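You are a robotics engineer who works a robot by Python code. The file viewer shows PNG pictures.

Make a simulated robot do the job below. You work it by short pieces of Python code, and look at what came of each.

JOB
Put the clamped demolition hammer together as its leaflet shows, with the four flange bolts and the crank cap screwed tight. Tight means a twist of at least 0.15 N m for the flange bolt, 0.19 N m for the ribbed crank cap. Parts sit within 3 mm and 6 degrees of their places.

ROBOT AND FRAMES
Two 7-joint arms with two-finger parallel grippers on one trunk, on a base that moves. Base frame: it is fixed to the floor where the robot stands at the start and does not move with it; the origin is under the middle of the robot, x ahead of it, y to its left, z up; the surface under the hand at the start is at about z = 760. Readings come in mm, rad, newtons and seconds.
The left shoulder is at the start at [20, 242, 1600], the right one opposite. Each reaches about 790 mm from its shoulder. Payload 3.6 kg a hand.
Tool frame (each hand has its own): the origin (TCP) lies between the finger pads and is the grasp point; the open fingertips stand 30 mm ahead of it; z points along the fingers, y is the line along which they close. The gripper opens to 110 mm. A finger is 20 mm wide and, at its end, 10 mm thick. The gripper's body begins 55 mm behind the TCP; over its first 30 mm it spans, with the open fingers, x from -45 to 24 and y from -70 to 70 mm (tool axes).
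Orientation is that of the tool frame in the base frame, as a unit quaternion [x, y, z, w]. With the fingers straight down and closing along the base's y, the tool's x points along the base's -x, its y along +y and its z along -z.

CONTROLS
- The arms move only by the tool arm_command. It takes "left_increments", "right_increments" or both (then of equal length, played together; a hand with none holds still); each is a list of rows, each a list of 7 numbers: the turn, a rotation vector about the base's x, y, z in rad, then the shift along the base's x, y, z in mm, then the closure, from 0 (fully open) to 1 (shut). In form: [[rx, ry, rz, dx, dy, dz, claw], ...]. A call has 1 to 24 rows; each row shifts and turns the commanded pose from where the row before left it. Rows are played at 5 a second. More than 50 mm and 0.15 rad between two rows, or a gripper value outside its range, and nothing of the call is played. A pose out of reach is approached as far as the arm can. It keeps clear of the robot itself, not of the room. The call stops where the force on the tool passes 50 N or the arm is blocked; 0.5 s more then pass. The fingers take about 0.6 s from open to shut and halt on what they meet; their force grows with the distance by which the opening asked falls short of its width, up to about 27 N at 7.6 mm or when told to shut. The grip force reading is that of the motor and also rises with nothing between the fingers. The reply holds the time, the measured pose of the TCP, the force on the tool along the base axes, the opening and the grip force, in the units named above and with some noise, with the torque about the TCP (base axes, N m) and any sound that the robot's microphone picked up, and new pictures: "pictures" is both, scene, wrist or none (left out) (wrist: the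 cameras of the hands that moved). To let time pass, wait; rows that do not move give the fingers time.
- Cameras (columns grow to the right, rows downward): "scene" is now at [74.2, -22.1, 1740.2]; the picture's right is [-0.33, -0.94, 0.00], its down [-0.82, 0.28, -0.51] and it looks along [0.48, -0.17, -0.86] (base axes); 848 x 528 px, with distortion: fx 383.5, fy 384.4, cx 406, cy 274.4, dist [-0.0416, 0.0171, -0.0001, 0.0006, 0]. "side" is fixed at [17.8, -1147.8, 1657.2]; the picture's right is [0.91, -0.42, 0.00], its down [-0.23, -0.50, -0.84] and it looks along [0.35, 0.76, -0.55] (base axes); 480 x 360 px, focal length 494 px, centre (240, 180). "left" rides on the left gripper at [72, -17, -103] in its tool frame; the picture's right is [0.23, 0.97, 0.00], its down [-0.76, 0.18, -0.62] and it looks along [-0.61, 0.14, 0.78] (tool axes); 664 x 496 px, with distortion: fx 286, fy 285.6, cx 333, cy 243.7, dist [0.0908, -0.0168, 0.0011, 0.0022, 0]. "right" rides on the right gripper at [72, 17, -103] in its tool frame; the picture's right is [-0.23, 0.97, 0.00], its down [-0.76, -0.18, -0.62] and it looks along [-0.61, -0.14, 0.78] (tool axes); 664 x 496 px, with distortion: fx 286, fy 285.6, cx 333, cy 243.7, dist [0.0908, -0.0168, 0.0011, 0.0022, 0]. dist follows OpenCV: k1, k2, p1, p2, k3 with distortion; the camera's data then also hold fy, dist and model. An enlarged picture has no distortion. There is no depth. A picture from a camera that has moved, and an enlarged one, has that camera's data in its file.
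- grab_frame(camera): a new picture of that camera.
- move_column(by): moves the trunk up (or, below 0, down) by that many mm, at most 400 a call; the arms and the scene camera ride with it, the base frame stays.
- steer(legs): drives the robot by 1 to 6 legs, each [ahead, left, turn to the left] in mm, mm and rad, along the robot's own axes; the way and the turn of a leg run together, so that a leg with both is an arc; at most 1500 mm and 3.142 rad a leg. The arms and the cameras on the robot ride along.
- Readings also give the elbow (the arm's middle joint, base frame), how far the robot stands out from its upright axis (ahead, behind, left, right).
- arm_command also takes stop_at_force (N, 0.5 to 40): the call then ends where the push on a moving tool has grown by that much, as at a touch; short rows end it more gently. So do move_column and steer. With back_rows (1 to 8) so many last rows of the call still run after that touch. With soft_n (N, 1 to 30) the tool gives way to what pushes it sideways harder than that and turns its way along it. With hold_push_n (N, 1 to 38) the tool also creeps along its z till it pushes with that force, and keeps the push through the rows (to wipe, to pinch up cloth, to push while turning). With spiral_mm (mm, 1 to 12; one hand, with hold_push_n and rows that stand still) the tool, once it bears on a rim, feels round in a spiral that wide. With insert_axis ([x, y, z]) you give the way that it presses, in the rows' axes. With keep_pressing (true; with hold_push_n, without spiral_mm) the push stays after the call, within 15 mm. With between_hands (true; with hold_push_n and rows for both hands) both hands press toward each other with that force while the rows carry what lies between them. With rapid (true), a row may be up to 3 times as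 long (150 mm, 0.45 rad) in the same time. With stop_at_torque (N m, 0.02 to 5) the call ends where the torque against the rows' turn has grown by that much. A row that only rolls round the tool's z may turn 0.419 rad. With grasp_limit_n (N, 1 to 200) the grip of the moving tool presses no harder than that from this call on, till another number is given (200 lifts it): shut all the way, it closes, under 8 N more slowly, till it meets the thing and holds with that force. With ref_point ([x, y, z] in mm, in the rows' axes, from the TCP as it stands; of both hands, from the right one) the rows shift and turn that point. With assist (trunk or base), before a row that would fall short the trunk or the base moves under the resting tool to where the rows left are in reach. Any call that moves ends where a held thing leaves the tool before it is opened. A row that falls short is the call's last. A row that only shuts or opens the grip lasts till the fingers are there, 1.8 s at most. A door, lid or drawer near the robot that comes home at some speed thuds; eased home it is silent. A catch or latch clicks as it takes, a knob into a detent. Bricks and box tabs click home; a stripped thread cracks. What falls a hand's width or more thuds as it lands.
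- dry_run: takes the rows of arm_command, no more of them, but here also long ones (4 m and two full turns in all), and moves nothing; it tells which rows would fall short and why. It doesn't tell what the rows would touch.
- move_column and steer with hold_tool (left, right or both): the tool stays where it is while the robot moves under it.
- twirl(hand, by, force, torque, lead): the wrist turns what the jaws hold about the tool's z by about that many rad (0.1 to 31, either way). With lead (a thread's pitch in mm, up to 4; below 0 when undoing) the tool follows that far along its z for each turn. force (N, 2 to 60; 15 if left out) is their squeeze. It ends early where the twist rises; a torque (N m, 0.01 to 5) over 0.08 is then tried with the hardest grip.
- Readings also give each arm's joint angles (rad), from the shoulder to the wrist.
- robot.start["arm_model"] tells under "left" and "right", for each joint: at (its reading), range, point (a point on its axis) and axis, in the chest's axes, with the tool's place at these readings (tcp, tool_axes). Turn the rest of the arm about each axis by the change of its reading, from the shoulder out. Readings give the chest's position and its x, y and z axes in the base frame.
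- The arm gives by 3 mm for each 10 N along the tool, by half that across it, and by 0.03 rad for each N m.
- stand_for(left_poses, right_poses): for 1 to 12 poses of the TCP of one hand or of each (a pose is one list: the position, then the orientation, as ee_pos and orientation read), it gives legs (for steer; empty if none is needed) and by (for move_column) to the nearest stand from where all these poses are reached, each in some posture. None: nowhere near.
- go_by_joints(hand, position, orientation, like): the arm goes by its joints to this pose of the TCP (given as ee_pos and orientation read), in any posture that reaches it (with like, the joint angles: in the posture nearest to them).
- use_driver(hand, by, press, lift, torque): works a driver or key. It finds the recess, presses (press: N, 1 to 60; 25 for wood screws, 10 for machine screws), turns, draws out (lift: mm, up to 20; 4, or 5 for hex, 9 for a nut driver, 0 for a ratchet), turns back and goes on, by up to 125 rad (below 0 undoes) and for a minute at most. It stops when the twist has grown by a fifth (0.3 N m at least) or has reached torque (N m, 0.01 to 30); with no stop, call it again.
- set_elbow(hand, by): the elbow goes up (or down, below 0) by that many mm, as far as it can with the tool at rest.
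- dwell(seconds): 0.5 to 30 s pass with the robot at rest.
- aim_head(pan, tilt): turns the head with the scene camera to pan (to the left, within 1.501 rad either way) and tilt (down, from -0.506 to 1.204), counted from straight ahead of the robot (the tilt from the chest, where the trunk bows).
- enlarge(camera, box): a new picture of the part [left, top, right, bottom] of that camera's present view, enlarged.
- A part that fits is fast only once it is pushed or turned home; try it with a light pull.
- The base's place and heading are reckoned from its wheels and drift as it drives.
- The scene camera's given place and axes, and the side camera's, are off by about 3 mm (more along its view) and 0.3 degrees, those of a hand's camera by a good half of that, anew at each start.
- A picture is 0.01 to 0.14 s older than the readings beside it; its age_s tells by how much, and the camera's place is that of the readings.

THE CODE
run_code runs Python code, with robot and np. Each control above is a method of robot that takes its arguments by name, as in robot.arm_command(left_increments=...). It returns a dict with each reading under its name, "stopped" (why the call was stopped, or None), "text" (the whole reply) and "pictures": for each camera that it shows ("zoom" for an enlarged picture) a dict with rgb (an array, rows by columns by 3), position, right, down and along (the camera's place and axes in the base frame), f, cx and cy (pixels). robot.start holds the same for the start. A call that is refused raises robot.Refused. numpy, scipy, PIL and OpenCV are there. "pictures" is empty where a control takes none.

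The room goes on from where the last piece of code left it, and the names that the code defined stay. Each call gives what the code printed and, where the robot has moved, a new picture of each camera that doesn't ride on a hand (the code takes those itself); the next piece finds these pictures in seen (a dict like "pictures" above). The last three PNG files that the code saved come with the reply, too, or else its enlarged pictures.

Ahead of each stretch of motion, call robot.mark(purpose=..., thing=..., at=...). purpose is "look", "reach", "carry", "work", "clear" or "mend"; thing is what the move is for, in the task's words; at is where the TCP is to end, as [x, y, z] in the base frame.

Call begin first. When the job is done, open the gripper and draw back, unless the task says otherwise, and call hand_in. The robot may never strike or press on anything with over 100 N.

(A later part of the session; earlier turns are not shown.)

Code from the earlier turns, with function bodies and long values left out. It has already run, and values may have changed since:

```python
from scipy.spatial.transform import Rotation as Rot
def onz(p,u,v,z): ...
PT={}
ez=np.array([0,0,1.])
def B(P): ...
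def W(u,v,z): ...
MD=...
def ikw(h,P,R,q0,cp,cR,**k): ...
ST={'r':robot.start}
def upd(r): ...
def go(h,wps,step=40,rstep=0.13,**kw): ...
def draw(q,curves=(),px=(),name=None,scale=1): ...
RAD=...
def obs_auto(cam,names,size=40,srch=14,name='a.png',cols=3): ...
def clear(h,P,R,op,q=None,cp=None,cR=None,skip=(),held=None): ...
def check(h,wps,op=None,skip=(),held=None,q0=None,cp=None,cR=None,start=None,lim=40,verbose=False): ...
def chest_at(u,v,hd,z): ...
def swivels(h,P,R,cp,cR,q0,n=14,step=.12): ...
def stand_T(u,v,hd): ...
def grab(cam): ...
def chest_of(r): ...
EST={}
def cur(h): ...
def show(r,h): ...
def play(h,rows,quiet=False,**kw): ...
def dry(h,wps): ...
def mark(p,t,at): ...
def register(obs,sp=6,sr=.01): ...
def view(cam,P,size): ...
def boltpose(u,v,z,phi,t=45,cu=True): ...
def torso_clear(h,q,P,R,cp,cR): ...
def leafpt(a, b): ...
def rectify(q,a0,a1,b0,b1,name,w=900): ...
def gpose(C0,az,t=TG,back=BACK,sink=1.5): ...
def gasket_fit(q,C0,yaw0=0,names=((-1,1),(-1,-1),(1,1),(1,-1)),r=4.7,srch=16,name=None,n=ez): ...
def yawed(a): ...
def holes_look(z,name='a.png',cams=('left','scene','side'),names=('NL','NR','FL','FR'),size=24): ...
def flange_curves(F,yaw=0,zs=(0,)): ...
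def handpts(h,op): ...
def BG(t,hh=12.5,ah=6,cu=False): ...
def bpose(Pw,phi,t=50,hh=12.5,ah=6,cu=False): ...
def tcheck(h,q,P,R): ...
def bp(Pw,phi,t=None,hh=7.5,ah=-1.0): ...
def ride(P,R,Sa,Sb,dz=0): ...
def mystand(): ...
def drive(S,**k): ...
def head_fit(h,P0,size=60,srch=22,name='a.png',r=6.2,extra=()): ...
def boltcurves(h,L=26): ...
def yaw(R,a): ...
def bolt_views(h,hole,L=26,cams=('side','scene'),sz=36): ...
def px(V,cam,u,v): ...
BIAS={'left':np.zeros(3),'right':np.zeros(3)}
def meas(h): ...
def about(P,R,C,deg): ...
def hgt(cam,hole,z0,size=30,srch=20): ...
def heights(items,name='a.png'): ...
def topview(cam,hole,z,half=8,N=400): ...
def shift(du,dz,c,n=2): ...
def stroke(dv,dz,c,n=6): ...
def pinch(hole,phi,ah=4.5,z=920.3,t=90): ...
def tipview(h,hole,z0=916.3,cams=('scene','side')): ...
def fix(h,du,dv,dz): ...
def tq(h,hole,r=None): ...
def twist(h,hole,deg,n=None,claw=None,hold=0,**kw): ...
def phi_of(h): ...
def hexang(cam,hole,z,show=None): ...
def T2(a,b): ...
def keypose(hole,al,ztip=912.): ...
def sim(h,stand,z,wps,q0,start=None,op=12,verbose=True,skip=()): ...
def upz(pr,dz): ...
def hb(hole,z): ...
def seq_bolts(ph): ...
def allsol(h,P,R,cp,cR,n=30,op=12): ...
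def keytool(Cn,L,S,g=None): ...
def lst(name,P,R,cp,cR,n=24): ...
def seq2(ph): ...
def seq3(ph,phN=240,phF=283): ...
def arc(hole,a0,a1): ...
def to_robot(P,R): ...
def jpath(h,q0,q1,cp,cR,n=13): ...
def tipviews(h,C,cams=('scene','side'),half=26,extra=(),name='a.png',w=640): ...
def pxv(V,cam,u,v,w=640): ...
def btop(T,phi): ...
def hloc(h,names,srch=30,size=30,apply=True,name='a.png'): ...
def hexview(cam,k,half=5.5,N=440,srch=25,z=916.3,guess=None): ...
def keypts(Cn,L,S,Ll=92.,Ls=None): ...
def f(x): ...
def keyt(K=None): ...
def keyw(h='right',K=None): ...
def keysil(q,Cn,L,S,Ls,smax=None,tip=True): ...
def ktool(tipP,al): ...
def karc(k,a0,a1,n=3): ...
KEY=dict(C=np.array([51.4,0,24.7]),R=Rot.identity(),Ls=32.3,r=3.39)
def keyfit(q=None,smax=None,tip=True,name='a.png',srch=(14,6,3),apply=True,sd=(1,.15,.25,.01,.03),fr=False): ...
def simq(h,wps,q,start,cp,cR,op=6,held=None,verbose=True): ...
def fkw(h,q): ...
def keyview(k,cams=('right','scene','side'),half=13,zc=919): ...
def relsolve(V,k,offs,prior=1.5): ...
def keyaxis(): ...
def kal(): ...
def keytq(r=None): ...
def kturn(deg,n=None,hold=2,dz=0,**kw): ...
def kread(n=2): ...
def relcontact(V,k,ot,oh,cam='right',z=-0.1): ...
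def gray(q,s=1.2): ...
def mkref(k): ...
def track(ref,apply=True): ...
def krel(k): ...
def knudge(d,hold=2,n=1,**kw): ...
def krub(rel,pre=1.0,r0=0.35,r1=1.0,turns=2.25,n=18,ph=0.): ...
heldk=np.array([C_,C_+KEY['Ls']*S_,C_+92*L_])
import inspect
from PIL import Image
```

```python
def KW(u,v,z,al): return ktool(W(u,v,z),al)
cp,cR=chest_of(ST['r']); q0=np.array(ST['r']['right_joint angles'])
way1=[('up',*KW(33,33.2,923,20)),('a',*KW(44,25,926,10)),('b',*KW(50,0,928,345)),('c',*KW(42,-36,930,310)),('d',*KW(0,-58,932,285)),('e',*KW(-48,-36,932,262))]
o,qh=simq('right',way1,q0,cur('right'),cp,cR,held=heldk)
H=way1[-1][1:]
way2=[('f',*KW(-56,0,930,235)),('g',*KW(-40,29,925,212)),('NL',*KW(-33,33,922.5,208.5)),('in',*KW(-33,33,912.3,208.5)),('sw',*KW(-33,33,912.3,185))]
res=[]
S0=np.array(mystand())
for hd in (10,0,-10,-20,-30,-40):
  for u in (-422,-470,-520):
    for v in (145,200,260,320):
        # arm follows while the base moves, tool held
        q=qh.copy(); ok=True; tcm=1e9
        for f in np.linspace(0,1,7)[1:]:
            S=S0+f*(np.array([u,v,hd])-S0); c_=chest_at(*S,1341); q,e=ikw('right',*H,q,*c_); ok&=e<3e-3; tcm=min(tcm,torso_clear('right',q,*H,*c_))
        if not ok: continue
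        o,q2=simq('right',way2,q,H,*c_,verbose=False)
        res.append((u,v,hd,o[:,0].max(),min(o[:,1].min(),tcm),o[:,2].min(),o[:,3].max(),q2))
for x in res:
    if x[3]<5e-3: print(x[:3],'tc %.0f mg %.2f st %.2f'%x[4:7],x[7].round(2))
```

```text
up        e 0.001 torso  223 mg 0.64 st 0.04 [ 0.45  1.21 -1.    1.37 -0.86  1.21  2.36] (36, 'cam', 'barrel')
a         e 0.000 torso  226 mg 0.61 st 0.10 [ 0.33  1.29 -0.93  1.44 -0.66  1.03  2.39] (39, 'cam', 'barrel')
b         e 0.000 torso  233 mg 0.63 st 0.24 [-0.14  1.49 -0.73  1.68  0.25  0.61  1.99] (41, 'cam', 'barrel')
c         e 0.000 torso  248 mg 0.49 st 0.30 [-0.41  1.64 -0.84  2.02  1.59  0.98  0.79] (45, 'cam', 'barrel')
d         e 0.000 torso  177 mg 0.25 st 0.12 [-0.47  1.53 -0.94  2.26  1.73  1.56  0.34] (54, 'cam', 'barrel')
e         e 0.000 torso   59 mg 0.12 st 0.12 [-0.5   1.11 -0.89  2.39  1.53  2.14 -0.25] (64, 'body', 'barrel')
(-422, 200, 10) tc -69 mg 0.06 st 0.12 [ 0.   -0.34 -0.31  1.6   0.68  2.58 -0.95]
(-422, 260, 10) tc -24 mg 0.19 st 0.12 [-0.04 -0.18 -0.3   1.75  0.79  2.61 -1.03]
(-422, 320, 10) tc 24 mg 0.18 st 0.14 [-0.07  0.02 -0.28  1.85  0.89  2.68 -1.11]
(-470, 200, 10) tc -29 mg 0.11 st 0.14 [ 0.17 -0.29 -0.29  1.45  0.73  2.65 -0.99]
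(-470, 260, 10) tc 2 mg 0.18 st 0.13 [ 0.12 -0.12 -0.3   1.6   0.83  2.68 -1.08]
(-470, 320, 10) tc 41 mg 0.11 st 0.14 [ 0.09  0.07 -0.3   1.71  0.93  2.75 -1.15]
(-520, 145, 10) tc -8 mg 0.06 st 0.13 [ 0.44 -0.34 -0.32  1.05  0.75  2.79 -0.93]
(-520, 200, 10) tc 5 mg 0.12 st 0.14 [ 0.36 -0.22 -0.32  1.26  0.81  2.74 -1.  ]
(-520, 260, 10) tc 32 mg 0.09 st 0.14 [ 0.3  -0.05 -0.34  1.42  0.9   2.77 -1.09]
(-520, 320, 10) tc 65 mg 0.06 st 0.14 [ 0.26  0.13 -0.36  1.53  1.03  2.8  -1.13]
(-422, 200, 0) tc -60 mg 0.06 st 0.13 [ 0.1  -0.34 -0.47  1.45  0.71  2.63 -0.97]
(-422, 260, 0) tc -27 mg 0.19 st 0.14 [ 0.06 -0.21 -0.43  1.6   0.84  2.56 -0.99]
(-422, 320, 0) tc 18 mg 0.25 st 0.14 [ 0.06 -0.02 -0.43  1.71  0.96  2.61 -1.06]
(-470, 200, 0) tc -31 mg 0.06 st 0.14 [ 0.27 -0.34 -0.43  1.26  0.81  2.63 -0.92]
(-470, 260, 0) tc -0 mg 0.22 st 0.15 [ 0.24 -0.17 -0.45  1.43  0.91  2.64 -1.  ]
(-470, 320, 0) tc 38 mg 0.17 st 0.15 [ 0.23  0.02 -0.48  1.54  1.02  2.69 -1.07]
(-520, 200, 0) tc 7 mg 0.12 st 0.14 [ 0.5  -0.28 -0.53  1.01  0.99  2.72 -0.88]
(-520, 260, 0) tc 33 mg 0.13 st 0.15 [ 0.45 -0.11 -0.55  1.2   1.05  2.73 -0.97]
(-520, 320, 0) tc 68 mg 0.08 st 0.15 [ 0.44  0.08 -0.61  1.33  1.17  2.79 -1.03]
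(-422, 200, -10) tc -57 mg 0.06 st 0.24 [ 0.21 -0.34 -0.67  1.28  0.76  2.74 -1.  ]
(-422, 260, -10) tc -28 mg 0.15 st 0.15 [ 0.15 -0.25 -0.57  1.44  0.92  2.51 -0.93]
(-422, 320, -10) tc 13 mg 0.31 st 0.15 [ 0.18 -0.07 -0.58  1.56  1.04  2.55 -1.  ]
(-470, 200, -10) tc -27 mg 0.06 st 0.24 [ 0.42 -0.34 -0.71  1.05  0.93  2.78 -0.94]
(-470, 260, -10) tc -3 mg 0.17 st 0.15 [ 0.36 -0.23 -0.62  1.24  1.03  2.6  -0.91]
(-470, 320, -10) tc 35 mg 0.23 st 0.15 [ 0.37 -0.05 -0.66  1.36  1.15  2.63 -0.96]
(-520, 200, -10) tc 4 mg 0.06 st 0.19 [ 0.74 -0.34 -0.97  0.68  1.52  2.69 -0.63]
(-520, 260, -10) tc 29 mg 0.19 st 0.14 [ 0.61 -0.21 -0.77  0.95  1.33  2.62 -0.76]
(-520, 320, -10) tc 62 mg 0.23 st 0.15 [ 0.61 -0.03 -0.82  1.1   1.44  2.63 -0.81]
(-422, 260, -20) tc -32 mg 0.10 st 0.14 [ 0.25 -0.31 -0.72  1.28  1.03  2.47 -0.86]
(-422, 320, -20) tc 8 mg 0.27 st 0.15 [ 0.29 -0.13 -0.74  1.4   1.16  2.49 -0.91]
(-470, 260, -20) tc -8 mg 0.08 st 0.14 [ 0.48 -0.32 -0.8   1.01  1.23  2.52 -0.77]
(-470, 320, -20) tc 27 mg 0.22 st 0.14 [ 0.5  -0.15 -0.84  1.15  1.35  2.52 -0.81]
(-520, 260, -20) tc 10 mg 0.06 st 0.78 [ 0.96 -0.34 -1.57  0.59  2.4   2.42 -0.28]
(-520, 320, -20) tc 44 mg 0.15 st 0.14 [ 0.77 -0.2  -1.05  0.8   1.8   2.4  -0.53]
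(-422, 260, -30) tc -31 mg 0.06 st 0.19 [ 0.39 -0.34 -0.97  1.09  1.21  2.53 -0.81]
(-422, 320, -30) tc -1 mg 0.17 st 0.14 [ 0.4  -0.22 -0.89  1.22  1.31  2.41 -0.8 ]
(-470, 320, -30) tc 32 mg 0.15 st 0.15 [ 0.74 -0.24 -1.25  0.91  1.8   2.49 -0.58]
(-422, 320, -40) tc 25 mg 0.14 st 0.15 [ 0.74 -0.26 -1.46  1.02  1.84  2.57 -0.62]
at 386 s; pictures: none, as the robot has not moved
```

```python
way2=[('f',*KW(-56,0,930,235)),('g',*KW(-40,29,925,212)),('NL',*KW(-33,33,922.5,208.5)),('in',*KW(-33,33,912.3,208.5)),('sw',*KW(-33,33,912.3,190))]
res=[]
for hd in (15,0,-15,-30,-45):
  for u in (-380,-430,-480):
    for v in (320,380,440,500):
        if np.hypot(u+135,v-559)<305: continue
        q=qh.copy(); ok=True; tcm=1e9
        for f in np.linspace(0,1,9)[1:]:
            S=S0+f*(np.array([u,v,hd])-S0); c_=chest_at(*S,1341); q,e=ikw('right',*H,q,*c_); ok&=e<3e-3; tcm=min(tcm,torso_clear('right',q,*H,*c_))
        if not ok: continue
        o,q2=simq('right',way2,q,H,*c_,verbose=False)
        sw=swivels('right',*way2[-1][1:],*c_,q2)
        sw=[x for x in sw if torso_clear('right',x,*way2[-1][1:],*c_)>20]
        b=min(sw,key=lambda x:abs(x[5])) if sw else q2
        res.append((u,v,hd,o[:,0].max(),min(o[:,1].min(),tcm),o[:,2].min(),o[:,3].max(),q2,b))
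for x in res:
    if x[3]<5e-3: print(x[:3],'tc %.0f mg %.2f st %.2f'%x[4:7],x[7].round(2),'best',x[8].round(2))
m=MD['right']; print(np.round(m['pt']),np.round(m['ax'],2),m['tcp'],m['at'])
```

```text
(-380, 320, 15) tc 30 mg 0.14 st 0.15 [-0.3   0.08 -0.28  2.06  0.92  2.67 -1.06] best [-0.3   0.08 -0.28  2.06  0.92  2.67 -1.06]
(-430, 320, 15) tc 47 mg 0.13 st 0.16 [-0.14  0.13 -0.27  1.94  0.94  2.73 -1.13] best [-0.16  0.05 -0.22  1.94  1.03  2.55 -1.03]
(-430, 380, 15) tc 81 mg 0.06 st 0.19 [-0.2   0.35 -0.25  2.    1.11  2.8  -1.1 ] best [-0.24  0.06 -0.03  2.    1.29  2.26 -0.88]
(-430, 440, 15) tc 87 mg 0.06 st 0.39 [-0.25  0.62 -0.25  2.02  1.41  2.8  -0.92] best [-0.27 -0.01  0.21  2.02  1.51  1.92 -0.8 ]
(-480, 320, 15) tc 63 mg 0.06 st 0.17 [ 0.02  0.18 -0.3   1.81  0.99  2.8  -1.17] best [-0.02  0.03 -0.16  1.81  1.12  2.44 -0.98]
(-480, 380, 15) tc 85 mg 0.06 st 0.20 [-0.03  0.39 -0.28  1.86  1.2   2.8  -1.1 ] best [-0.08 -0.02  0.07  1.86  1.33  2.09 -0.86]
(-480, 440, 15) tc 91 mg 0.06 st 0.38 [-0.06  0.68 -0.34  1.88  1.53  2.79 -0.88] best [-0.11  0.04  0.21  1.88  1.51  1.95 -0.83]
(-480, 500, 15) tc 97 mg 0.33 st 0.12 [ 0.08  1.08 -0.71  1.86  2.23  2.53 -0.26] best [-0.09  0.01  0.43  1.86  1.67  1.68 -0.82]
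(-380, 320, 0) tc 18 mg 0.20 st 0.13 [-0.11  0.04 -0.48  1.89  1.    2.53 -1.02] best [-0.07  0.11 -0.54  1.89  0.92  2.7  -1.12]
(-430, 320, 0) tc 36 mg 0.27 st 0.14 [ 0.06  0.06 -0.5   1.75  1.05  2.6  -1.05] best [ 0.06  0.06 -0.5   1.75  1.05  2.6  -1.05]
(-430, 380, 0) tc 81 mg 0.17 st 0.14 [ 0.09  0.3  -0.53  1.82  1.2   2.69 -1.06] best [-0.03  0.01 -0.24  1.82  1.29  2.16 -0.87]
(-430, 440, 0) tc 87 mg 0.07 st 0.16 [ 0.16  0.59 -0.65  1.84  1.45  2.79 -0.95] best [-0.06  0.04 -0.07  1.84  1.46  1.95 -0.83]
(-480, 320, 0) tc 56 mg 0.18 st 0.15 [ 0.25  0.11 -0.56  1.58  1.13  2.68 -1.05] best [ 0.21  0.03 -0.47  1.58  1.17  2.5  -0.97]
(-480, 380, 0) tc 86 mg 0.10 st 0.14 [ 0.29  0.35 -0.65  1.64  1.31  2.77 -1.03] best [ 0.12 -0.04 -0.19  1.64  1.33  2.08 -0.84]
(-480, 440, 0) tc 91 mg 0.14 st 0.15 [ 0.37  0.6  -0.8   1.67  1.66  2.72 -0.82] best [ 0.1  -0.06  0.01  1.67  1.46  1.82 -0.8 ]
(-480, 500, 0) tc 97 mg 0.39 st 0.22 [ 0.37  0.75 -0.8   1.66  1.99  2.46 -0.56] best [ 0.12 -0.04  0.19  1.66  1.59  1.62 -0.8 ]
(-380, 320, -15) tc 11 mg 0.31 st 0.15 [ 0.06 -0.02 -0.67  1.7   1.11  2.42 -0.96] best [ 0.12  0.04 -0.76  1.7   1.07  2.6  -1.04]
(-430, 320, -15) tc 26 mg 0.37 st 0.15 [ 0.25 -0.03 -0.73  1.52  1.2   2.49 -0.94] best [ 0.25 -0.03 -0.73  1.52  1.2   2.49 -0.94]
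(-430, 380, -15) tc 72 mg 0.30 st 0.16 [ 0.32  0.17 -0.78  1.59  1.38  2.53 -0.93] best [ 0.19 -0.   -0.53  1.59  1.35  2.19 -0.85]
(-430, 440, -15) tc 88 mg 0.26 st 0.16 [ 0.42  0.39 -0.88  1.62  1.63  2.52 -0.82] best [ 0.15 -0.   -0.33  1.62  1.48  1.93 -0.81]
(-480, 320, -15) tc 45 mg 0.27 st 0.15 [ 0.46 -0.03 -0.83  1.3   1.37  2.52 -0.86] best [ 0.39 -0.1  -0.69  1.3   1.33  2.36 -0.82]
(-480, 380, -15) tc 85 mg 0.16 st 0.15 [ 0.52  0.15 -0.89  1.38  1.57  2.51 -0.81] best [ 0.32 -0.1  -0.46  1.38  1.4   2.07 -0.76]
(-480, 440, -15) tc 92 mg 0.11 st 0.16 [ 0.63  0.35 -1.05  1.41  1.87  2.46 -0.66] best [ 0.3  -0.07 -0.29  1.41  1.49  1.86 -0.74]
(-480, 500, -15) tc 97 mg 0.09 st 0.17 [ 0.71  0.5  -1.13  1.39  2.15  2.28 -0.48] best [ 0.31 -0.11 -0.04  1.39  1.55  1.58 -0.73]
(-380, 320, -30) tc 2 mg 0.25 st 0.14 [ 0.22 -0.11 -0.88  1.5   1.26  2.32 -0.87] best [ 0.3  -0.05 -0.99  1.5   1.27  2.49 -0.93]
(-430, 320, -30) tc 13 mg 0.17 st 0.14 [ 0.42 -0.16 -0.97  1.27  1.42  2.36 -0.79] best [ 0.51 -0.11 -1.1   1.27  1.48  2.51 -0.81]
(-430, 380, -30) tc 82 mg 0.13 st 0.15 [ 0.73  0.09 -1.34  1.33  1.82  2.58 -0.69] best [ 0.44 -0.05 -0.89  1.33  1.55  2.23 -0.76]
(-430, 440, -30) tc 88 mg 0.11 st 0.16 [ 0.89  0.23 -1.51  1.35  2.18  2.42 -0.45] best [ 0.36 -0.08 -0.6   1.35  1.57  1.9  -0.72]
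(-480, 320, -30) tc 44 mg 0.14 st 0.15 [ 0.78 -0.19 -1.34  0.96  1.94  2.42 -0.54] best [ 1.12 -0.22 -1.98  0.96  2.8   2.33 -0.1 ]
(-480, 380, -30) tc 87 mg 0.11 st 0.16 [ 0.96 -0.04 -1.59  1.04  2.34  2.34 -0.35] best [ 0.57 -0.18 -0.84  1.04  1.65  2.07 -0.61]
(-480, 440, -30) tc 92 mg 0.08 st 0.17 [ 1.03  0.08 -1.66  1.07  2.54  2.18 -0.23] best [ 0.52 -0.18 -0.58  1.07  1.62  1.82 -0.61]
(-480, 500, -30) tc 98 mg 0.08 st 0.18 [ 1.09  0.17 -1.71  1.04  2.7   1.99 -0.13] best [ 0.51 -0.23 -0.27  1.04  1.56  1.52 -0.6 ]
(-380, 320, -45) tc 31 mg 0.14 st 0.15 [ 0.62 -0.15 -1.45  1.28  1.66  2.55 -0.76] best [ 1.18 -0.29 -2.17  1.28  2.8   2.45 -0.03]
(-430, 320, -45) tc 26 mg 0.09 st 0.16 [ 0.87 -0.32 -1.71  0.97  2.24  2.36 -0.4 ] best [ 0.99 -0.34 -1.9   0.97  2.51  2.34 -0.25]
(-430, 380, -45) tc 58 mg 0.09 st 0.16 [ 1.   -0.21 -1.81  1.02  2.5   2.23 -0.25] best [ 0.67 -0.22 -1.25  1.02  1.89  2.12 -0.54]
(-430, 440, -45) tc 80 mg 0.07 st 0.17 [ 1.07 -0.12 -1.83  1.02  2.65  2.06 -0.16] best [ 0.58 -0.21 -0.94  1.02  1.8   1.84 -0.56]
[[  20. -174.    0.]
 [  20. -242.    0.]
 [  29. -236.  -93.]
 [  79. -230. -307.]
 [ 171. -255. -325.]
 [ 356. -313. -301.]
 [ 356. -312. -356.]] [[ 0.   -1.    0.  ]
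 [-0.99  0.   -0.1 ]
 [ 0.1   0.06 -0.99]
 [-0.28 -0.95 -0.09]
 [ 0.95 -0.29  0.12]
 [ 0.73  0.46 -0.5 ]
 [ 0.    0.   -1.  ]] [ 356.7 -312.5 -491. ] [ 0.102 -0.065  0.295  1.614  2.34   2.087  2.132]
at 386 s; pictures: none, as the robot has not moved
```

```python
q=grab('scene')
for px,z in [((50,403),760),((0,330),760),((85,263),0),((50,403),1000),((372,358),0),((320,268),760)]:
    print(px,z,B(onz(q,*px,z)))
z=robot.enlarge(camera='scene',box=[0,170,260,480])
Image.fromarray(z['pictures']['zoom']['rgb']).save('a.png')
print(ST['r']['text'])
```

```text
(50, 403) 760 [-684.2  771.4  760. ]
(0, 330) 760 [-679.6  984.5  760. ]
(85, 263) 0 [-640.2 1832.6    0. ]
(50, 403) 1000 [-571.3  581.1 1000. ]
(372, 358) 0 [-130.7  553.1    0. ]
(320, 268) 760 [-168.6  586.7  760. ]
t: 385.5
left_ee_pos: [241.8, 256.4, 1000.1]
left_orientation: [0.819, -0.023, 0.572, 0.015]
left_wrist_force: [0.6, 0.1, -0.1]
left_mean force: [0.11, -0.09, -0.15]
left_ft_torque: [0.0, -0.02, 0.03]
left_opening: 19.6
left_finger_force: 0.1
left_joint angles: [-1.11, 0.304, 0.278, 2.309, 2.103, -0.239, 1.484]
left_elbow: [-189.4, 212.1, 1195.2]
right_ee_pos: [521.5, -382.2, 956.5]
right_orientation: [0.046, 0.857, 0.512, 0.032]
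right_wrist_force: [-0.3, 3.3, -2.5]
right_mean force: [0.04, 4.03, -2.58]
right_ft_torque: [0.06, -0.19, 0.04]
right_opening: 5.3
right_finger_force: 27.3
right_joint angles: [0.405, 1.208, -0.981, 1.361, -0.798, 1.145, 2.36]
right_elbow: [277.4, -587.5, 1219.8]
trunk travel left (down, up): [-455.0, 308.0]
robot x, y, heading: [87.0, -87.5, 0.176]
stands out: [407.0, 304.0, 408.0, 597.0]
chest position: [103.9, -83.5, 1341.1]
chest axes: [[0.9842, 0.1713, -0.0448], [-0.1715, 0.9852, -0.0002], [0.0441, 0.0079, 0.999]]
head pan, tilt: [0.148, 1.098]
at 386 s; pictures: a.png
```

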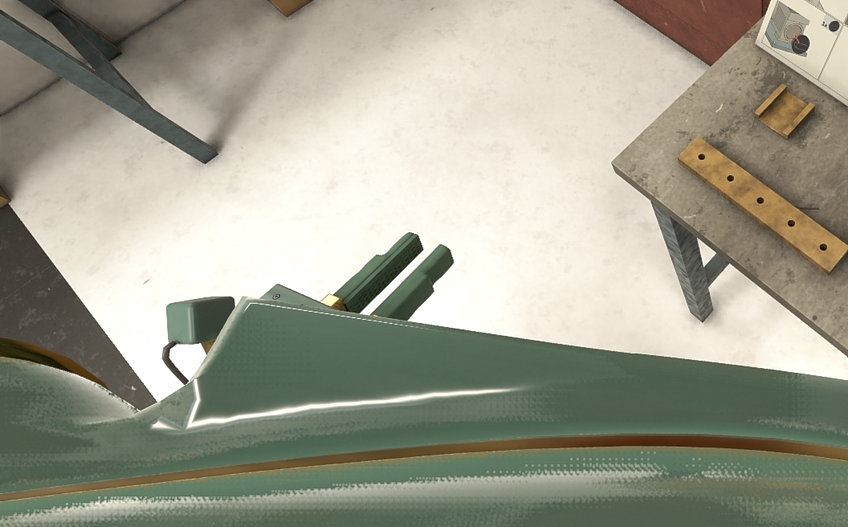

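```python
print(B(onz(q,50,403,0)),B(onz(q,0,330,0)))
qs=grab('side'); print(B(onz(qs,22,250,0)),B(onz(qs,2,345,0)))
def ride(S0,S1,P,R,f):
    Ta,Tb=stand_T(*S0),stand_T(*S1); d=Ta[1].inv().apply(Tb[0]-Ta[0])[:2]; w=(Ta[1].inv()*Tb[1]).as_rotvec()[2]
    Vm=lambda w: np.eye(2) if abs(w)<1e-6 else np.array([[np.sin(w),-(1-np.cos(w))],[1-np.cos(w),np.sin(w)]])/w
    l=np.linalg.solve(Vm(w),d); dd=Vm(w*f)@l*f; Rf=Ta[1]*Rot.from_rotvec(ez*w*f); pf=Ta[0]+Ta[1].apply([*dd,0])
    D=Rf*Ta[1].inv(); return pf+D.apply(P-Ta[0]),D*R,pf
C,L,S=keyt()
for SN in [(-430,380,-10),(-430,380,0),(-430,400,-5)]:
  print('stand',SN)
  for Hh in [KW(44,-62,935,305)]:
    out=[]
    for f in np.linspace(0,1,11):
        P_,R_,pf=ride(S0,SN,*Hh,f); cl=clear('right',P_,R_,6,held=heldk)[0]; out.append((B(P_+R_.apply(C+KEY['Ls']*S))[:2].round().tolist(),round(cl[0]),cl[1],cl[2],B(pf)[:2].round().tolist()))
    for x in out: print('  ',x)
    Pl,Rl=cur('left'); P2,R2,_=ride(S0,SN,Pl,Rl,1); print('left',B(P2),clear('left',P2,R2,20)[0])
    o,qh=simq('right',way1[:3]+[('c',*KW(46,-36,932,320)),('H',*Hh)],q0,cur('right'),cp,cR,held=heldk,verbose=False); print(o.round(2)[-1],qh.round(2))
    c_=chest_at(*SN,1341)
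    o,q2=simq('right',[('f',*KW(-75,0,930,235))]+way2[1:],qh,(P_,R_),*c_,held=heldk)
```

```text
[-1041.7  1373.8    -0. ] [-1032.3  1812.7     0. ]
[-1080.6  1082.      0. ] [-984.   497.7    0. ]
stand (-430, 380, -10)
   ([44.0, -62.0], 33, 'held', 'barrel', [-422.0, 145.0])
   ([20.0, -72.0], 40, 'held', 'barrel', [-431.0, 167.0])
   ([-6.0, -81.0], 47, 'held', 'barrel', [-438.0, 190.0])
   ([-31.0, -88.0], 53, 'held', 'barrel', [-442.0, 214.0])
   ([-58.0, -93.0], 59, 'held', 'barrel', [-446.0, 238.0])
   ([-84.0, -96.0], 72, 'held', 'barrel', [-448.0, 262.0])
   ([-111.0, -97.0], 90, 'held', 'barrel', [-448.0, 286.0])
   ([-137.0, -97.0], 111, 'held', 'barrel', [-446.0, 310.0])
   ([-164.0, -94.0], 133, 'held', 'barrel', [-442.0, 334.0])
   ([-190.0, -89.0], 156, 'held', 'barrel', [-437.0, 357.0])
   ([-216.0, -83.0], 179, 'held', 'barrel', [-430.0, 380.0])
left [-166.5  650.6 1000.6] (220.2308718879171, 'fing', 'bolts')
[  0.   255.93   0.48   0.1 ] [-0.4   1.68 -0.92  2.04  1.6   1.1   0.79]
f         e 0.000 torso  162 mg 0.32 st 0.17 [-0.02  0.95 -0.75  2.15  2.17  1.58 -0.4 ] (90, 'body', 'barrel')
g         e 0.000 torso  123 mg 0.38 st 0.13 [ 0.13  0.5  -0.75  1.96  1.74  2.15 -0.78] (64, 'body', 'barrel')
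NL        e 0.000 torso  111 mg 0.58 st 0.04 [ 0.16  0.43 -0.74  1.9   1.67  2.21 -0.82] (60, 'body', 'barrel')
in        e 0.000 torso  111 mg 0.63 st 0.02 [ 0.16  0.43 -0.75  1.87  1.69  2.18 -0.77] (60, 'body', 'barrel')
sw        e 0.000 torso   64 mg 0.40 st 0.09 [ 0.2   0.16 -0.62  1.67  1.32  2.47 -0.94] (60, 'body', 'barrel')
stand (-430, 380, 0)
   ([44.0, -62.0], 33, 'held', 'barrel', [-422.0, 145.0])
   ([26.0, -64.0], 34, 'held', 'barrel', [-429.0, 168.0])
   ([7.0, -65.0], 35, 'held', 'barrel', [-434.0, 191.0])
   ([-12.0, -66.0], 35, 'held', 'barrel', [-438.0, 214.0])
   ([-30.0, -65.0], 35, 'held', 'barrel', [-441.0, 238.0])
   ([-49.0, -63.0], 34, 'held', 'barrel', [-442.0, 262.0])
   ([-67.0, -60.0], 40, 'held', 'barrel', [-442.0, 286.0])
   ([-86.0, -56.0], 52, 'held', 'barrel', [-441.0, 310.0])
   ([-104.0, -51.0], 66, 'held', 'barrel', [-439.0, 333.0])
   ([-121.0, -46.0], 82, 'held', 'barrel', [-435.0, 357.0])
   ([-139.0, -39.0], 99, 'held', 'barrel', [-430.0, 380.0])
left [-217.4  692.2 1000.6] (233.95536227011766, 'fing', 'table')
[  0.   255.93   0.48   0.1 ] [-0.4   1.68 -0.92  2.04  1.6   1.1   0.79]
f         e 0.000 torso  154 mg 0.28 st 0.13 [-0.18  1.15 -0.76  2.23  2.07  1.76 -0.19] (90, 'body', 'barrel')
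g         e 0.000 torso  139 mg 0.29 st 0.12 [ 0.02  0.68 -0.71  2.07  1.68  2.36 -0.74] (64, 'body', 'barrel')
NL        e 0.000 torso  139 mg 0.43 st 0.04 [ 0.05  0.6  -0.69  2.02  1.61  2.43 -0.81] (60, 'body', 'barrel')
in        e 0.000 torso  140 mg 0.45 st 0.03 [ 0.06  0.6  -0.72  1.99  1.64  2.4  -0.76] (60, 'body', 'barrel')
sw        e 0.000 torso   82 mg 0.20 st 0.11 [ 0.08  0.28 -0.51  1.82  1.21  2.66 -1.05] (60, 'body', 'barrel')
stand (-430, 400, -5)
   ([44.0, -62.0], 33, 'held', 'barrel', [-422.0, 145.0])
   ([22.0, -66.0], 36, 'held', 'barrel', [-430.0, 169.0])
   ([-0.0, -69.0], 38, 'held', 'barrel', [-437.0, 194.0])
   ([-23.0, -71.0], 39, 'held', 'barrel', [-442.0, 220.0])
   ([-45.0, -71.0], 39, 'held', 'barrel', [-445.0, 246.0])
   ([-68.0, -70.0], 45, 'held', 'barrel', [-446.0, 272.0])
   ([-90.0, -67.0], 59, 'held', 'barrel', [-446.0, 298.0])
   ([-112.0, -63.0], 76, 'held', 'barrel', [-445.0, 324.0])
   ([-134.0, -58.0], 95, 'held', 'barrel', [-442.0, 349.0])
   ([-155.0, -51.0], 115, 'held', 'barrel', [-436.0, 375.0])
   ([-176.0, -42.0], 135, 'held', 'barrel', [-430.0, 400.0])
left [-191.   692.5 1000.6] (231.80894570062227, 'fing', 'table')
[  0.   255.93   0.48   0.1 ] [-0.4   1.68 -0.92  2.04  1.6   1.1   0.79]
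f         e 0.000 torso  175 mg 0.32 st 0.16 [-0.11  1.11 -0.73  2.18  2.17  1.6  -0.23] (90, 'body', 'barrel')
g         e 0.000 torso  150 mg 0.35 st 0.13 [ 0.09  0.66 -0.73  2.02  1.79  2.22 -0.71] (64, 'body', 'barrel')
NL        e 0.000 torso  139 mg 0.52 st 0.04 [ 0.12  0.59 -0.72  1.97  1.72  2.29 -0.76] (60, 'body', 'barrel')
in        e 0.000 torso  138 mg 0.56 st 0.02 [ 0.12  0.58 -0.74  1.94  1.74  2.26 -0.71] (60, 'body', 'barrel')
sw        e 0.000 torso   91 mg 0.27 st 0.11 [ 0.16  0.31 -0.59  1.76  1.33  2.59 -0.98] (60, 'body', 'barrel')
at 386 s; pictures: none, as the robot has not moved
```

```python
Hh=KW(44,-62,935,305)
mark('carry','hex key',Hh[0])
r=play('right',twist('right',keyaxis(),4,n=1)+[[0,0,0,0,0,2.5,1.]]*4,stop_at_force=8)
krel('FL')
if not r['stopped']:
    wps=[(*KW(45,25,927,10),1.),(*KW(52,0,930,345),1.),(*KW(48,-36,933,320),1.),(*Hh,1.)]
    r=go('right',wps,step=30,rstep=0.12)
    keyfit(name='k.png')
```

```text
right t 386.9 B [ 88.8  30.5 966.4] z [-0.275  0.836 -0.475] x [-0.948 -0.318 -0.009] Fb [ 0.4 -0.2  0.4] Tb [-0.01 -0.03  0.  ] open 5.4 grip 26.9 q [ 0.46  1.2  -1.    1.35 -0.87  1.22  2.36] el [ -64. -246. 1224.] 
tip-head L -0.06 N -0.02 z 6.34 S [-0.007  0.    -1.   ] al 20.2
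right t 389.8 B [  55.1 -117.4  979.1] z [ 0.739  0.475 -0.478] x [-0.549  0.836 -0.016] Fb [ 0.9  0.  -0.5] Tb [-0.04  0.04 -0.01] open 5.4 grip 27.4 q [-0.35  1.68 -0.97  2.03  1.6   1.09  0.8 ] el [ -88. -300. 1344.] 
key d [0.15 0.03 0.03] [-0.24  0.01] edge -0.9 rms 0.36 tip [ 52.61 -28.35  38.55] L [-0.999 -0.     0.033] S [ 0.016 -0.877  0.481]
at 390 s; pictures: scene, side, k.png
```

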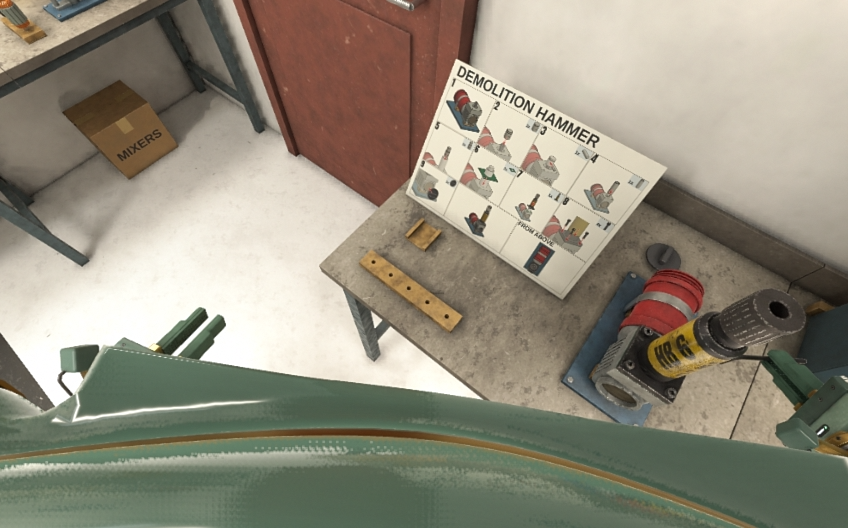

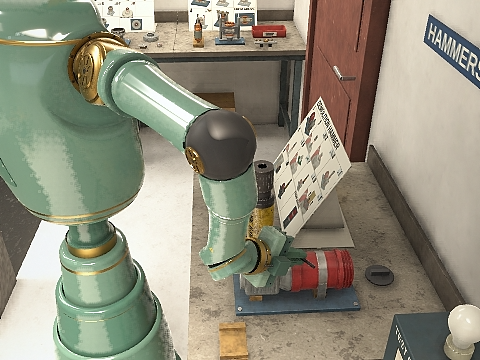

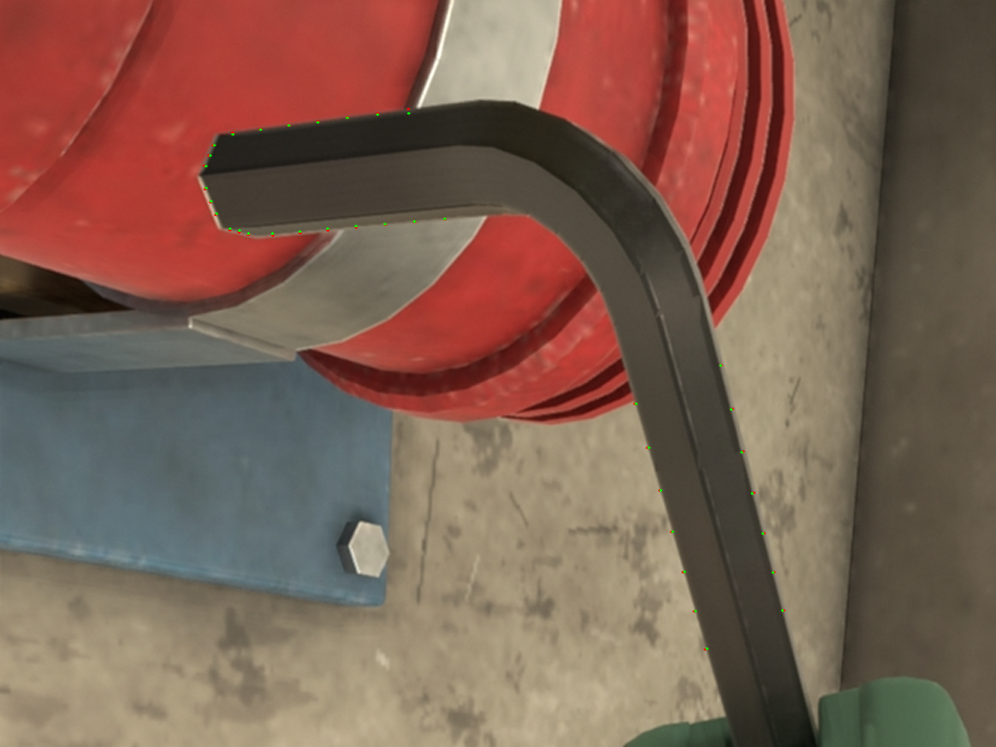

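```python
SN=(-430,400,-8)
Pn,Rn,_=ride(mystand(),SN,*cur('right'),1)
mark('carry','hex key',Pn)
r=drive(SN)
r=upd(robot.aim_head(pan=-0.55,tilt=0.95))
print(list(PT.keys()))
```

```text
stand [-424.5  408.6   -7.8] None []
['FL', 'FR', 'NL', 'NR', 'b1', 'b2', 'b3', 'b4', 'boltL', 'boltR', 'btop', 'eye', 'fl1', 'fl2', 'fl3', 'gFL', 'gFR', 'gNL', 'gNR', 'keynum', 'pin', 'pist', 'fl4', 'hNL', 'hFL', 'hFR', 'hNR', 'tNL', 'tFL', 'tFR', 'tNR']
at 394 s; pictures: scene, side
```

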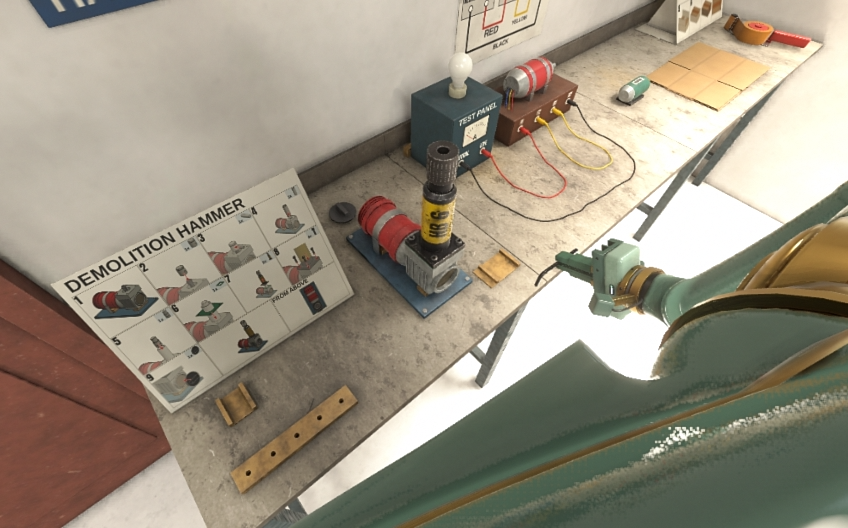

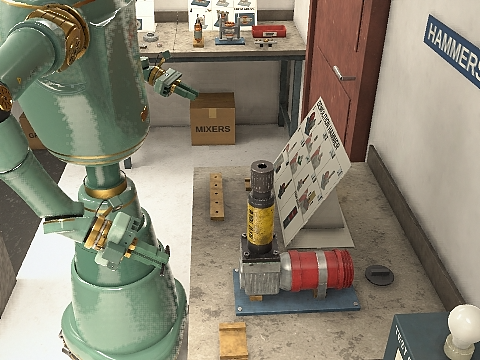

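```python
for n in ['boltL','boltR','btop','b1','b4','tNL','tFL','tNR']: print(n,B(PT[n]),RAD.get(n))
o=obs_auto('scene',['boltL','boltR','tNL','tFL','tNR','btop'],srch=30)
```

```text
boltL [-50.   65.  774.5] 5.3
boltR [-49.7 -65.2 774.4] 5.3
btop [  2.1 183.4 986.9] None
b1 [-95.6 362.  798.5] 3.6
b4 [-95.9 505.8 798.4] 6.2
tNL [-33.   33.1 916.3] 3.6
tFL [ 33.   33.2 916.3] 3.6
tNR [-33.  -33.2 916.3] 3.6
scene boltL off [-14.5  -1. ] r 4.86 rms 0.56 px/mm 3.0
scene boltR off [-16.   -2.5] r 4.95 rms 0.49 px/mm 2.9
scene tNL off [-17.2  -0.2] r 3.19 rms 0.35 px/mm 3.4
scene tFL off [-18.    0.5] r 3.13 rms 0.53 px/mm 3.3
scene tNR off [-18.8  -1.3] r 3.21 rms 0.48 px/mm 3.3
Traceback (most recent call last):
  File "code218", line 3, in <module>
    o=obs_auto('scene',['boltL','boltR','tNL','tFL','tNR','btop'],srch=30)
  File "code17", line 44, in obs_auto
    z=zat(cam,PT[n],size,full); q=corr(z,cam); c,s,e,uv=fitc(q,PT[n],ez,RAD[n],srch,sign=-1 if n in('pist','boltL','boltR') else 1)
                                                                        ~~~^^^
KeyError: 'btop'
at 394 s; pictures: 1877_zoom.png, 1878_zoom.png, 1879_zoom.png
```

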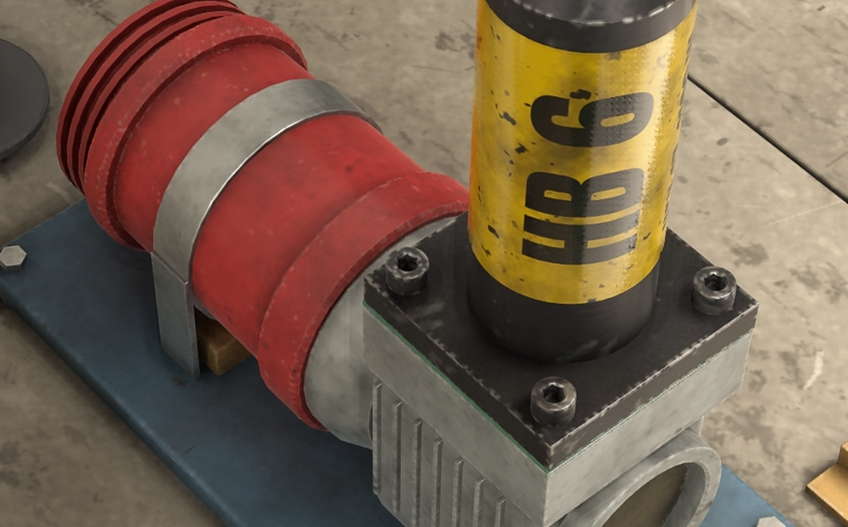

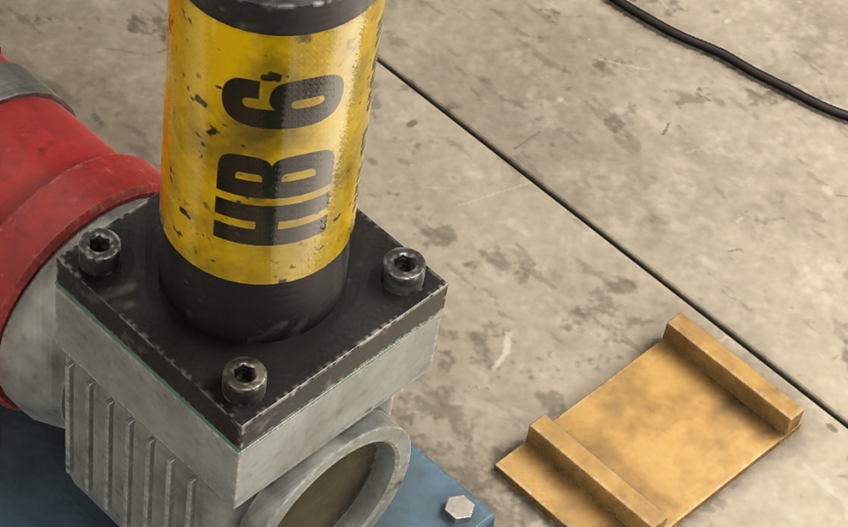

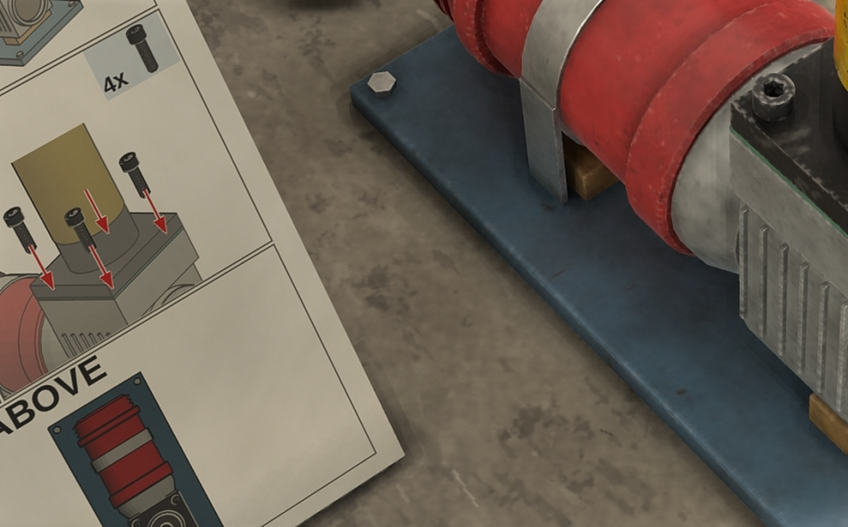

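```python
o=obs_auto('scene',['boltL','boltR','tNL','tFL','tNR'],srch=30,name='b.png')
register([(a,b,PT[n],u,v) for a,b,n,u,v,_ in o])
for h in BIAS: BIAS[h]=np.zeros(3)
EST.clear()
print(mystand())
q=view('scene',W(-95.7,434,772),220)
draw(q,[np.array([W(-95.7,v,z) for v in (362,410,458,505.8) for z in (772,)])],name='c.png')
Cw,Lw,Sw=keyw(); V=tipviews('right',Cw+10*Lw+15*Sw,cams=('scene','side'),half=45,extra=[[Cw+KEY['Ls']*Sw,Cw+20*Sw,Cw+20*Lw,Cw+85*Lw]])
show(ST['r'],'right')
```

```text
scene boltL off [-14.5  -1. ] r 4.87 rms 0.57 px/mm 3.0
scene boltR off [-16.   -2.5] r 4.95 rms 0.49 px/mm 2.9
scene tNL off [-17.2  -0.2] r 3.19 rms 0.34 px/mm 3.4
scene tFL off [-18.    0.4] r 3.13 rms 0.54 px/mm 3.3
scene tNR off [-18.9  -1.3] r 3.22 rms 0.48 px/mm 3.3
drift [-0.709 -0.173] -0.4628794815923199 jit [-0.  -0.   0.3] res [-0.1  0.4 -0.1  0.2 -0.2 -0.4 -0.1 -0.1  0.6 -0.2]
(np.float64(-425.2), np.float64(408.1), np.float64(-8.2669746151719))
right t 394.1 B [-228.5 -100.9  978.6] z [ 0.871 -0.101 -0.48 ] x [ 0.107  0.994 -0.016] Fb [0.2 0.1 0.5] Tb [0.02 0.02 0.01] open 5.4 grip 27.3 q [-0.35  1.68 -0.97  2.03  1.59  1.09  0.8 ] el [-449. -150. 1342.]
at 394 s; pictures: b.png, c.png, a.png
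```

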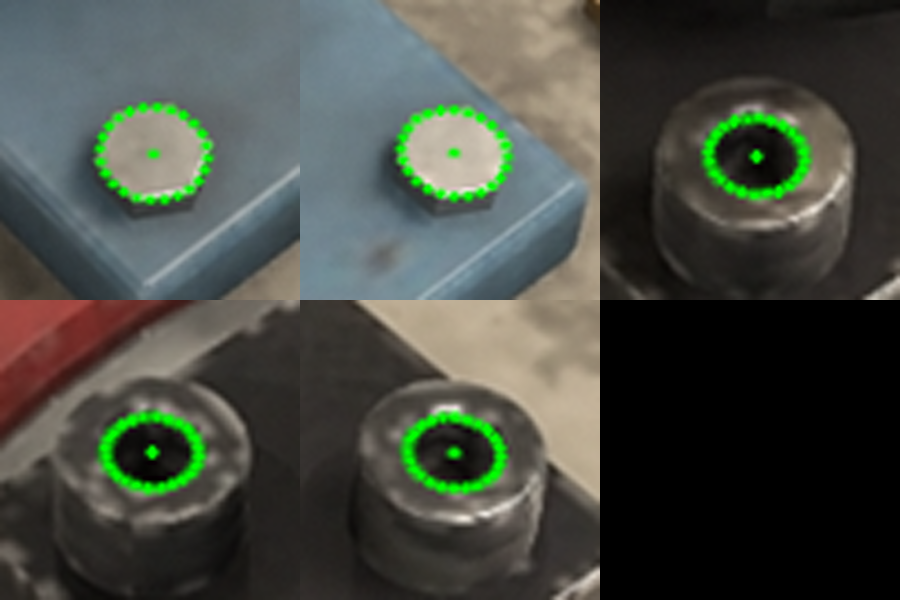

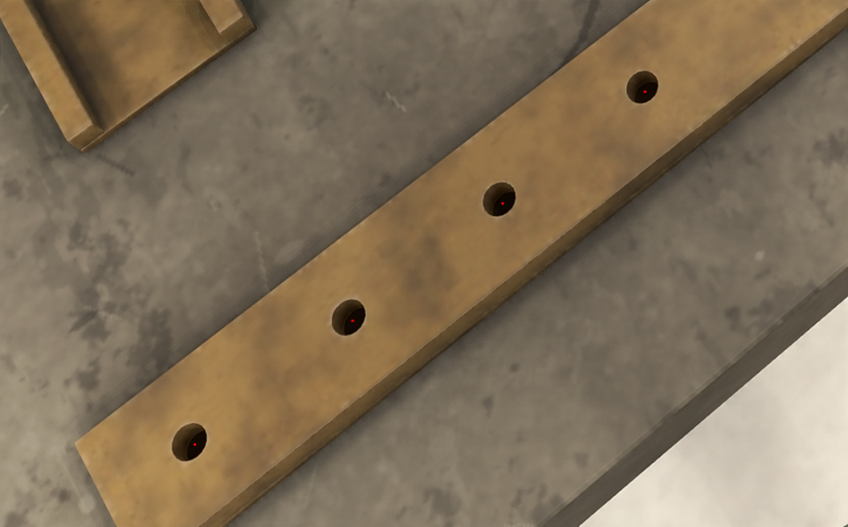

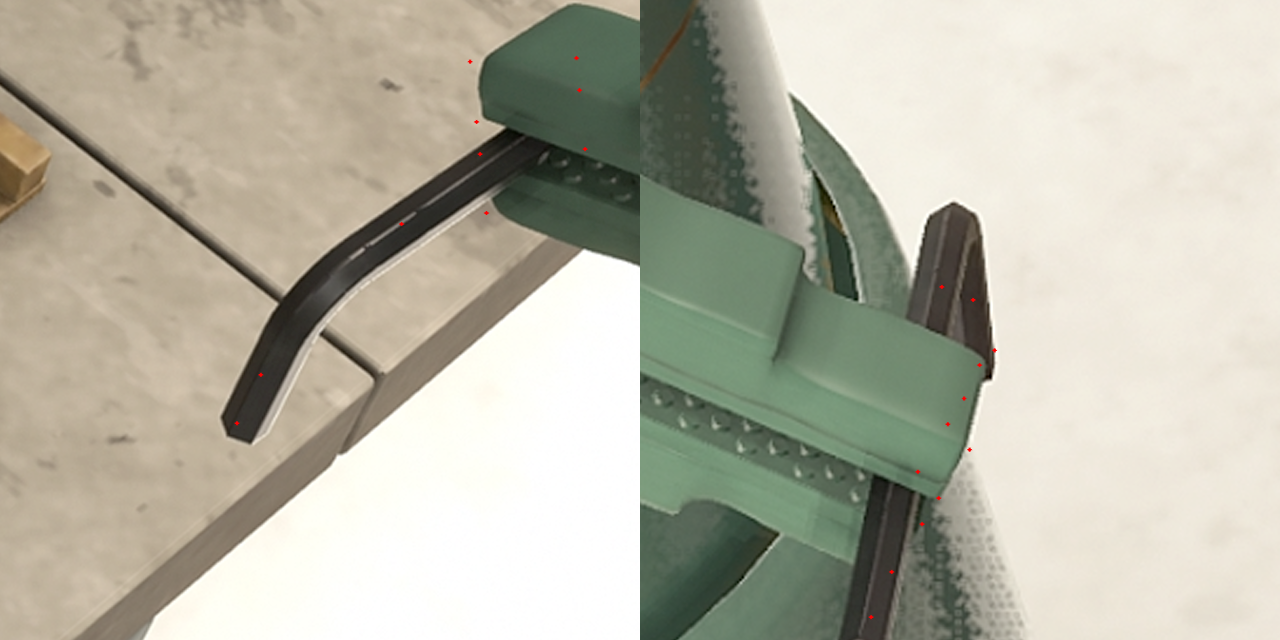

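```python
ims=[hexview('scene','NL',guess=208.5),hexview('scene','NL'),hexview('scene','FL',guess=20)]
Image.fromarray(np.hstack(ims)).save('a.png')
cp,cR=chest_of(ST['r']); q0=np.array(ST['r']['right_joint angles'])
way=[('f',*KW(-80,5,932,232)),('g',*KW(-42,29,927,212)),('NL',*KW(-33,33.1,922.8,208.5)),('in',*KW(-33,33,912.3,208.5)),('sw',*KW(-33,33,912.3,190))]
o,q2=simq('right',way,q0,cur('right'),cp,cR,held=heldk)
wps=[(P_,R_,1.) for _,P_,R_ in way]
check('right',wps,op=6,held=heldk)
dry('right',wps)
```

```text
f         e 0.000 torso  170 mg 0.32 st 0.17 [-0.03  1.05 -0.78  2.17  2.17  1.65 -0.32] (95, 'body', 'barrel')
g         e 0.000 torso  149 mg 0.37 st 0.14 [ 0.15  0.64 -0.78  2.    1.84  2.18 -0.7 ] (65, 'body', 'barrel')
NL        e 0.000 torso  138 mg 0.55 st 0.04 [ 0.18  0.57 -0.77  1.93  1.77  2.24 -0.74] (60, 'body', 'barrel')
in        e 0.000 torso  137 mg 0.60 st 0.02 [ 0.18  0.57 -0.79  1.9   1.79  2.21 -0.7 ] (60, 'body', 'barrel')
sw        e 0.000 torso   95 mg 0.29 st 0.11 [ 0.23  0.31 -0.66  1.72  1.4   2.57 -0.95] (60, 'body', 'barrel')
ik err 0.000 q [ 0.23  0.32 -0.66  1.72  1.4   2.57 -0.95]
   ('held', 'barrel') (4.3, [-88.0, 30.0, 956.0])
   ('held', 'house') (19.0, [-88.0, 30.0, 956.0])
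   ('fing', 'barrel') (36.3, [-89.0, 27.0, 967.0])
4 every row is in reach
at 394 s; pictures: scene, side, a.png
```

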